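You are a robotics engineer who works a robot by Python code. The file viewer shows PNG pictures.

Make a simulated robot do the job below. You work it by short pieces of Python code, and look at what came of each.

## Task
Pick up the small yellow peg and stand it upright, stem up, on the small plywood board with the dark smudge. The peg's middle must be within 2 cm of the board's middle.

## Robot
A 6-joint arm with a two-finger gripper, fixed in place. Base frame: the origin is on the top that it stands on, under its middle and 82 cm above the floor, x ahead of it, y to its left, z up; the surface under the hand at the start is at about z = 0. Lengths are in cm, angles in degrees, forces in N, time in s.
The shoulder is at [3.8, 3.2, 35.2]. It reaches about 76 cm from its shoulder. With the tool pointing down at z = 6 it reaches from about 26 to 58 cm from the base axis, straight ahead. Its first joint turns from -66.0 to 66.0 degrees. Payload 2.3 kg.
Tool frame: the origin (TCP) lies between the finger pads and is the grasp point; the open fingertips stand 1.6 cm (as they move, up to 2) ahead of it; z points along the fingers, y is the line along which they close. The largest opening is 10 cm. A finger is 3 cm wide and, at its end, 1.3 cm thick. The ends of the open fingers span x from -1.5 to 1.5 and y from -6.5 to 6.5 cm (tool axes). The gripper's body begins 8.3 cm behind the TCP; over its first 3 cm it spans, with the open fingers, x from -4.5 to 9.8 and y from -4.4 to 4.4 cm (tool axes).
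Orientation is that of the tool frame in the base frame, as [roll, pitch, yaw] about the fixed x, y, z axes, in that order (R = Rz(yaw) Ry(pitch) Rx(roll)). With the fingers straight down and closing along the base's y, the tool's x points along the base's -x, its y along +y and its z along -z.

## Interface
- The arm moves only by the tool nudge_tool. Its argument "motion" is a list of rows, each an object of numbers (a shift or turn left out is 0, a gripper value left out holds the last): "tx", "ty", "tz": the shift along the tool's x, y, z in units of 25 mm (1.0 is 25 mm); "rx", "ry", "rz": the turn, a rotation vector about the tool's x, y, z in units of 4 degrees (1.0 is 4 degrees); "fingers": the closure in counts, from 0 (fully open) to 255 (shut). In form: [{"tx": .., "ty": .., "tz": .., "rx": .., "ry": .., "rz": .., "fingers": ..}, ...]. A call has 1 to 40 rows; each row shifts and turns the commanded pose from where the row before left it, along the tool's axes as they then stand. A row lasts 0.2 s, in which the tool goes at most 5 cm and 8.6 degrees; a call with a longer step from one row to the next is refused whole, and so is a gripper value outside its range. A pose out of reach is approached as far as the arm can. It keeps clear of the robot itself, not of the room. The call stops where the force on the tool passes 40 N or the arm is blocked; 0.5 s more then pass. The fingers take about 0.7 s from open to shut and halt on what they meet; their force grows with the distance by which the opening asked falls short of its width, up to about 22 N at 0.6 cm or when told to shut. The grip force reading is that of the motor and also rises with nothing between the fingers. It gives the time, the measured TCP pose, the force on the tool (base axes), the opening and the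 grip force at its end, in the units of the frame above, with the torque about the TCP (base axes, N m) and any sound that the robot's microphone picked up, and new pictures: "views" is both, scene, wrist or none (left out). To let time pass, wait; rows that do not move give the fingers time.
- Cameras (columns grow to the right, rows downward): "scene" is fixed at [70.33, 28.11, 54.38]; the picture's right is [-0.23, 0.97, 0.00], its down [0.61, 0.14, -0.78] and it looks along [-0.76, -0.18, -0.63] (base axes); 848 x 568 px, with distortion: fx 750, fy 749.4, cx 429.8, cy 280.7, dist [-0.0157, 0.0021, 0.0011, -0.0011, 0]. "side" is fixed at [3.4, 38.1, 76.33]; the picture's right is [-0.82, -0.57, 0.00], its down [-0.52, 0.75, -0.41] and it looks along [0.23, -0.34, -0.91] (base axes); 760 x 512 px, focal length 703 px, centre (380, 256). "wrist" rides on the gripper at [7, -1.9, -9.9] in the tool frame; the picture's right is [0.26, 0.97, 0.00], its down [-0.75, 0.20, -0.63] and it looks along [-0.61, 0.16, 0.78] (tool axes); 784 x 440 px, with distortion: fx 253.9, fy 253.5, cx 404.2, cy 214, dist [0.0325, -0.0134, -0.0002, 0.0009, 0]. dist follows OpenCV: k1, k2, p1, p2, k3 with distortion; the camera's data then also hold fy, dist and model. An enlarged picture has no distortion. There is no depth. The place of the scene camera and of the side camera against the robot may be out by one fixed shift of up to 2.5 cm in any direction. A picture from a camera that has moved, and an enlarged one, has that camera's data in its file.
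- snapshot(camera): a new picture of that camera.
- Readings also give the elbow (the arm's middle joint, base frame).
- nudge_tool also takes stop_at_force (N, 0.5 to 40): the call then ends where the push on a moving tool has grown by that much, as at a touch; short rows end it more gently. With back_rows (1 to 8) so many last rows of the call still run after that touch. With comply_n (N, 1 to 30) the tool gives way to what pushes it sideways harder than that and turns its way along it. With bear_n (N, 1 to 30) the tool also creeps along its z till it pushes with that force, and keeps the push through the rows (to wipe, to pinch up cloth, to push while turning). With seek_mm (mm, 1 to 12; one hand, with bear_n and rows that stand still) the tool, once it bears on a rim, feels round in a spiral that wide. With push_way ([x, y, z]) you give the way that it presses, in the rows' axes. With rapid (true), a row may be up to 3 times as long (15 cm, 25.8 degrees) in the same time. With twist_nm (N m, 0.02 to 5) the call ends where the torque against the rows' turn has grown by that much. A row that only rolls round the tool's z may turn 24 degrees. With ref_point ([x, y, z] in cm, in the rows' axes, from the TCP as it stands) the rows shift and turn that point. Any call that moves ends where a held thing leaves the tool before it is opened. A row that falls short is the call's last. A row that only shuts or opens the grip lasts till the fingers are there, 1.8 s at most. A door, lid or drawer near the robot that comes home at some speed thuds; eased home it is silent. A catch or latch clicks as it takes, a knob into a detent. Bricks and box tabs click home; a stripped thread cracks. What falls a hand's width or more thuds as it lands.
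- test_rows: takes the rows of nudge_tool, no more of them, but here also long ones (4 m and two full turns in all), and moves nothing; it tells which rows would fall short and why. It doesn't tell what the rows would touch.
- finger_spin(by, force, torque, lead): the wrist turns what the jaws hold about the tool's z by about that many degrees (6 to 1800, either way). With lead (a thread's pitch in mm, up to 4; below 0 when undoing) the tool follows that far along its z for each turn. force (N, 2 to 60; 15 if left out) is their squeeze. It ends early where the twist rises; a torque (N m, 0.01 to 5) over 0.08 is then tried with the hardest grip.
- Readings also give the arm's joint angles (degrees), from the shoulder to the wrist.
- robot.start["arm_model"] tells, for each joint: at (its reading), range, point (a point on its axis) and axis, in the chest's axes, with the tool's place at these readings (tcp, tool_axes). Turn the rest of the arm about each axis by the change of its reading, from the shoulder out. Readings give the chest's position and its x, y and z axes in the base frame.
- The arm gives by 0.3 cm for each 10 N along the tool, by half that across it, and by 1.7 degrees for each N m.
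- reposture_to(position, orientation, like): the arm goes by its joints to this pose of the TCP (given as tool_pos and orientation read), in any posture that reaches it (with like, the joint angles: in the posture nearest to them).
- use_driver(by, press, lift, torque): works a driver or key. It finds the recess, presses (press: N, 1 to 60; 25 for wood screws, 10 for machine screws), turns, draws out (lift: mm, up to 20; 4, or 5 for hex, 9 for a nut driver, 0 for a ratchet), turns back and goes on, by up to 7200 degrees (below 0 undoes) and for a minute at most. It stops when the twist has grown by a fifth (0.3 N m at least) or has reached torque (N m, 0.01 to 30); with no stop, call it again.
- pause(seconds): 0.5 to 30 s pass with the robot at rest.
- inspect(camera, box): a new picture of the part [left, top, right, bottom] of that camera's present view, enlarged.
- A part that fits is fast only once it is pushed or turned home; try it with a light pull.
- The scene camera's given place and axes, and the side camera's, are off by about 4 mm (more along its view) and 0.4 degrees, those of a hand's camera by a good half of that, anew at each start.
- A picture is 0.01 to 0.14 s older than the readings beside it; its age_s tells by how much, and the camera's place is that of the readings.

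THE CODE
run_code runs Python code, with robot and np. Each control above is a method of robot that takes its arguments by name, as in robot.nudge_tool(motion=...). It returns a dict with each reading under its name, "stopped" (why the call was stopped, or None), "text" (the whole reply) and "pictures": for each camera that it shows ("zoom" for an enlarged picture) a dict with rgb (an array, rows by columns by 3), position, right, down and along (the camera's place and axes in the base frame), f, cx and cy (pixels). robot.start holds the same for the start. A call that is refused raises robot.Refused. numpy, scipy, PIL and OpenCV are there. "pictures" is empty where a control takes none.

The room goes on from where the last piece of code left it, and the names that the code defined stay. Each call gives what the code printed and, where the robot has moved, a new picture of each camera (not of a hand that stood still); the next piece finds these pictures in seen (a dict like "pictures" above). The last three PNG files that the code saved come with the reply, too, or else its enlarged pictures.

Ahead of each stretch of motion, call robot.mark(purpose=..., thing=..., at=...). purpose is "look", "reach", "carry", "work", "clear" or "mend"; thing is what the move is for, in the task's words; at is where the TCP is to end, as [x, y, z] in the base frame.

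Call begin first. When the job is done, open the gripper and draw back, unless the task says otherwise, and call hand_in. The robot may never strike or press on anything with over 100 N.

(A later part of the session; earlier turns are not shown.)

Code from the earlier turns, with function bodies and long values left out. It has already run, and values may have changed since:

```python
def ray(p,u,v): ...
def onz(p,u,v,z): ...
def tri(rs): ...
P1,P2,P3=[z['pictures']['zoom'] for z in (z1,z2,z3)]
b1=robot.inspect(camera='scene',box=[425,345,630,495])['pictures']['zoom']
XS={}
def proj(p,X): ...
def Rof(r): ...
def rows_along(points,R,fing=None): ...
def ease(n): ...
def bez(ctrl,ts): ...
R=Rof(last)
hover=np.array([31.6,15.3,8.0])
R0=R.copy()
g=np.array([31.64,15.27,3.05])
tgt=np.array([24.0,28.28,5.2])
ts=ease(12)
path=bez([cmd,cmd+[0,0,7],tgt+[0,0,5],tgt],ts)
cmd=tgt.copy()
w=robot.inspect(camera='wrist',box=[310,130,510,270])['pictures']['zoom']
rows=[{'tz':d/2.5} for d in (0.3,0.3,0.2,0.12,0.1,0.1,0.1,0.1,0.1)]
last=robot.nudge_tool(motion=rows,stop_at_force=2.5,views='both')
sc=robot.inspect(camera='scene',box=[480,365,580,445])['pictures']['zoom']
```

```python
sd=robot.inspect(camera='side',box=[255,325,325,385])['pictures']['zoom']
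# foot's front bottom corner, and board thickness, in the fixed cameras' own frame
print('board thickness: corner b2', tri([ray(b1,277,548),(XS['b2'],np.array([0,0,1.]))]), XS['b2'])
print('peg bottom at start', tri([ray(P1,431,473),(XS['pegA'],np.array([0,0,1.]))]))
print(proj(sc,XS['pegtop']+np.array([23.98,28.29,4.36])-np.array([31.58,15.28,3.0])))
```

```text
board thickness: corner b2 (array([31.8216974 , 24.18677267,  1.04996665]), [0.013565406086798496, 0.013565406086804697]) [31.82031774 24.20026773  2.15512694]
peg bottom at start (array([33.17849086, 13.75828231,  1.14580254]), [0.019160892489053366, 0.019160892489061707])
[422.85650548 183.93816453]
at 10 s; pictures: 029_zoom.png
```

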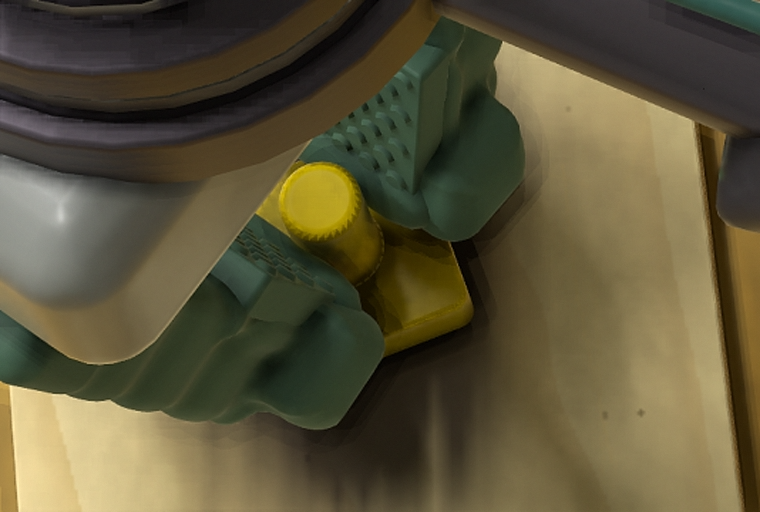

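```python
T,e=tri([ray(sc,413,201),ray(sd,319,199)])
mid=(XS['b1']+XS['b2']+XS['b3']+XS['b4'])/4
print(T,e,'mid',mid,'offset',T-mid,'peg height at start',XS['pegtop'][2]-1.0)
```

```text
[23.94689361 26.22390495  5.05019495] [0.062835684793803, 0.06283568479380067] mid [23.80401613 26.21451674  2.06301498] offset [0.14287747 0.00938821 2.98717996] peg height at start 2.9680751205681783
at 10 s; pictures: none, as the robot has not moved
```

```python
p=np.array(last['tool_pos'])
up=p+[0,0,13]
ts=ease(8)
rows=[{'fingers':200},{'fingers':160}]+rows_along(bez([p,up],ts),R0,160*(1-np.linspace(0,1,9)))
robot.mark(purpose='clear',thing='small yellow peg',at=up.round(2).tolist())
last=robot.nudge_tool(motion=rows,views='both')
print(last['text'])
sc=robot.inspect(camera='scene',box=[425,345,630,495])['pictures']['zoom']
sd=robot.inspect(camera='side',box=[200,280,380,440])['pictures']['zoom']
```

```text
time: 12.6
tool_pos: [24.0, 28.3, 17.35]
orientation: [179.8, -0.1, 180.0]
force: [0.0, -1.1, 0.3]
wrist_torque: [0.02, 0.02, -0.02]
finger_gap: 10.0
grasp_force: 0.1
joint angles: [-49.7, 32.6, 0.0, 119.2, 0.5, 28.1, 49.2]
elbow: [15.2, 17.67, 58.85]
joints allow a turn about the tool's z of: [120.0, -220.0]
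chest position: [0.03, -0.03, 35.18]
chest axes: [[1.0, 0.0, 0.0], [0.0, 1.0, 0.0], [0.0, 0.0, 1.0]]
at 13 s; pictures: scene, wrist, side, 031_zoom.png, 032_zoom.png
```

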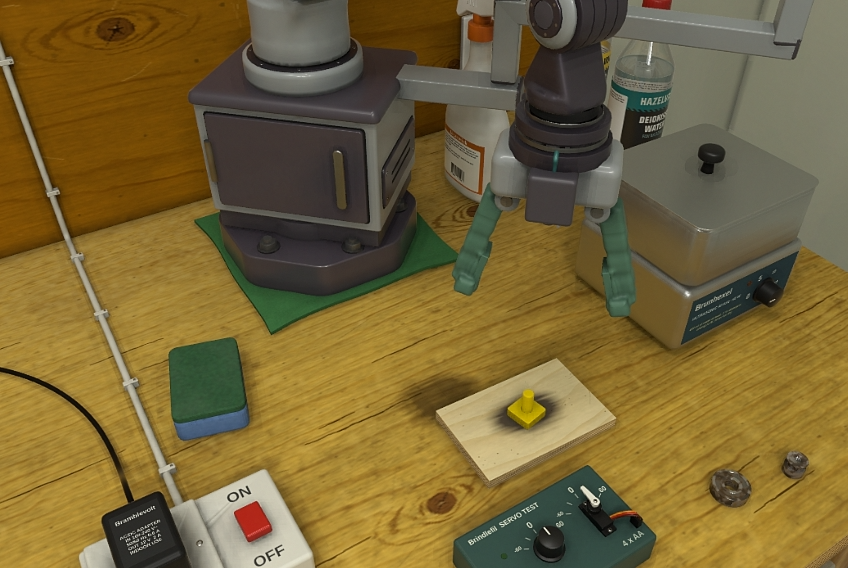

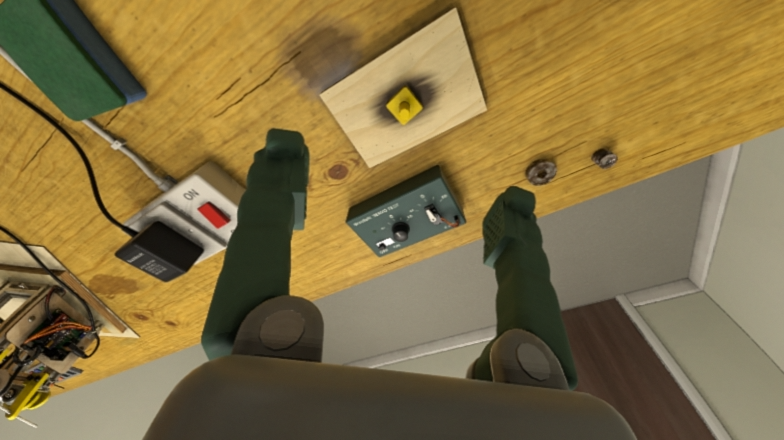

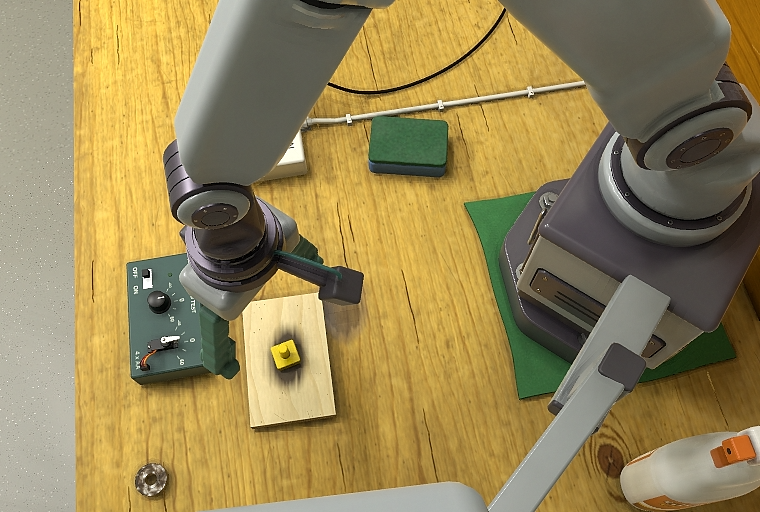

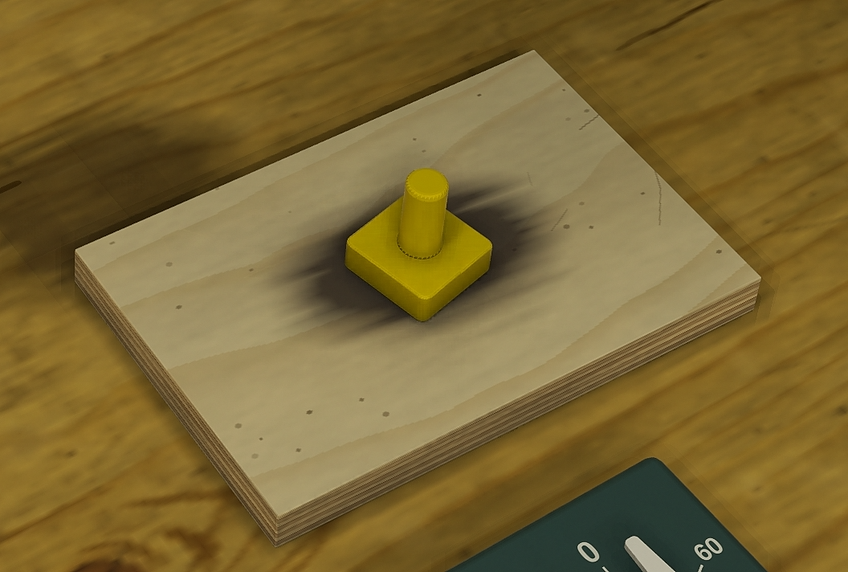

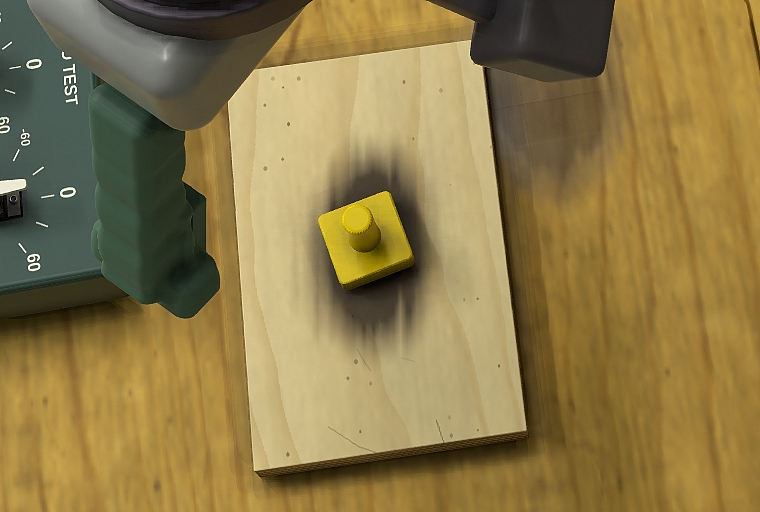

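```python
T,e=tri([ray(sc,427,183),ray(sd,357,218)])
print('offset',(T-mid).round(2),e)
```

```text
offset [0.15 0.   3.  ] [0.056760454779230744, 0.05676045477922765]
at 13 s; pictures: none, as the robot has not moved
```

Request:
hand_in()

```text
Handed in.
```

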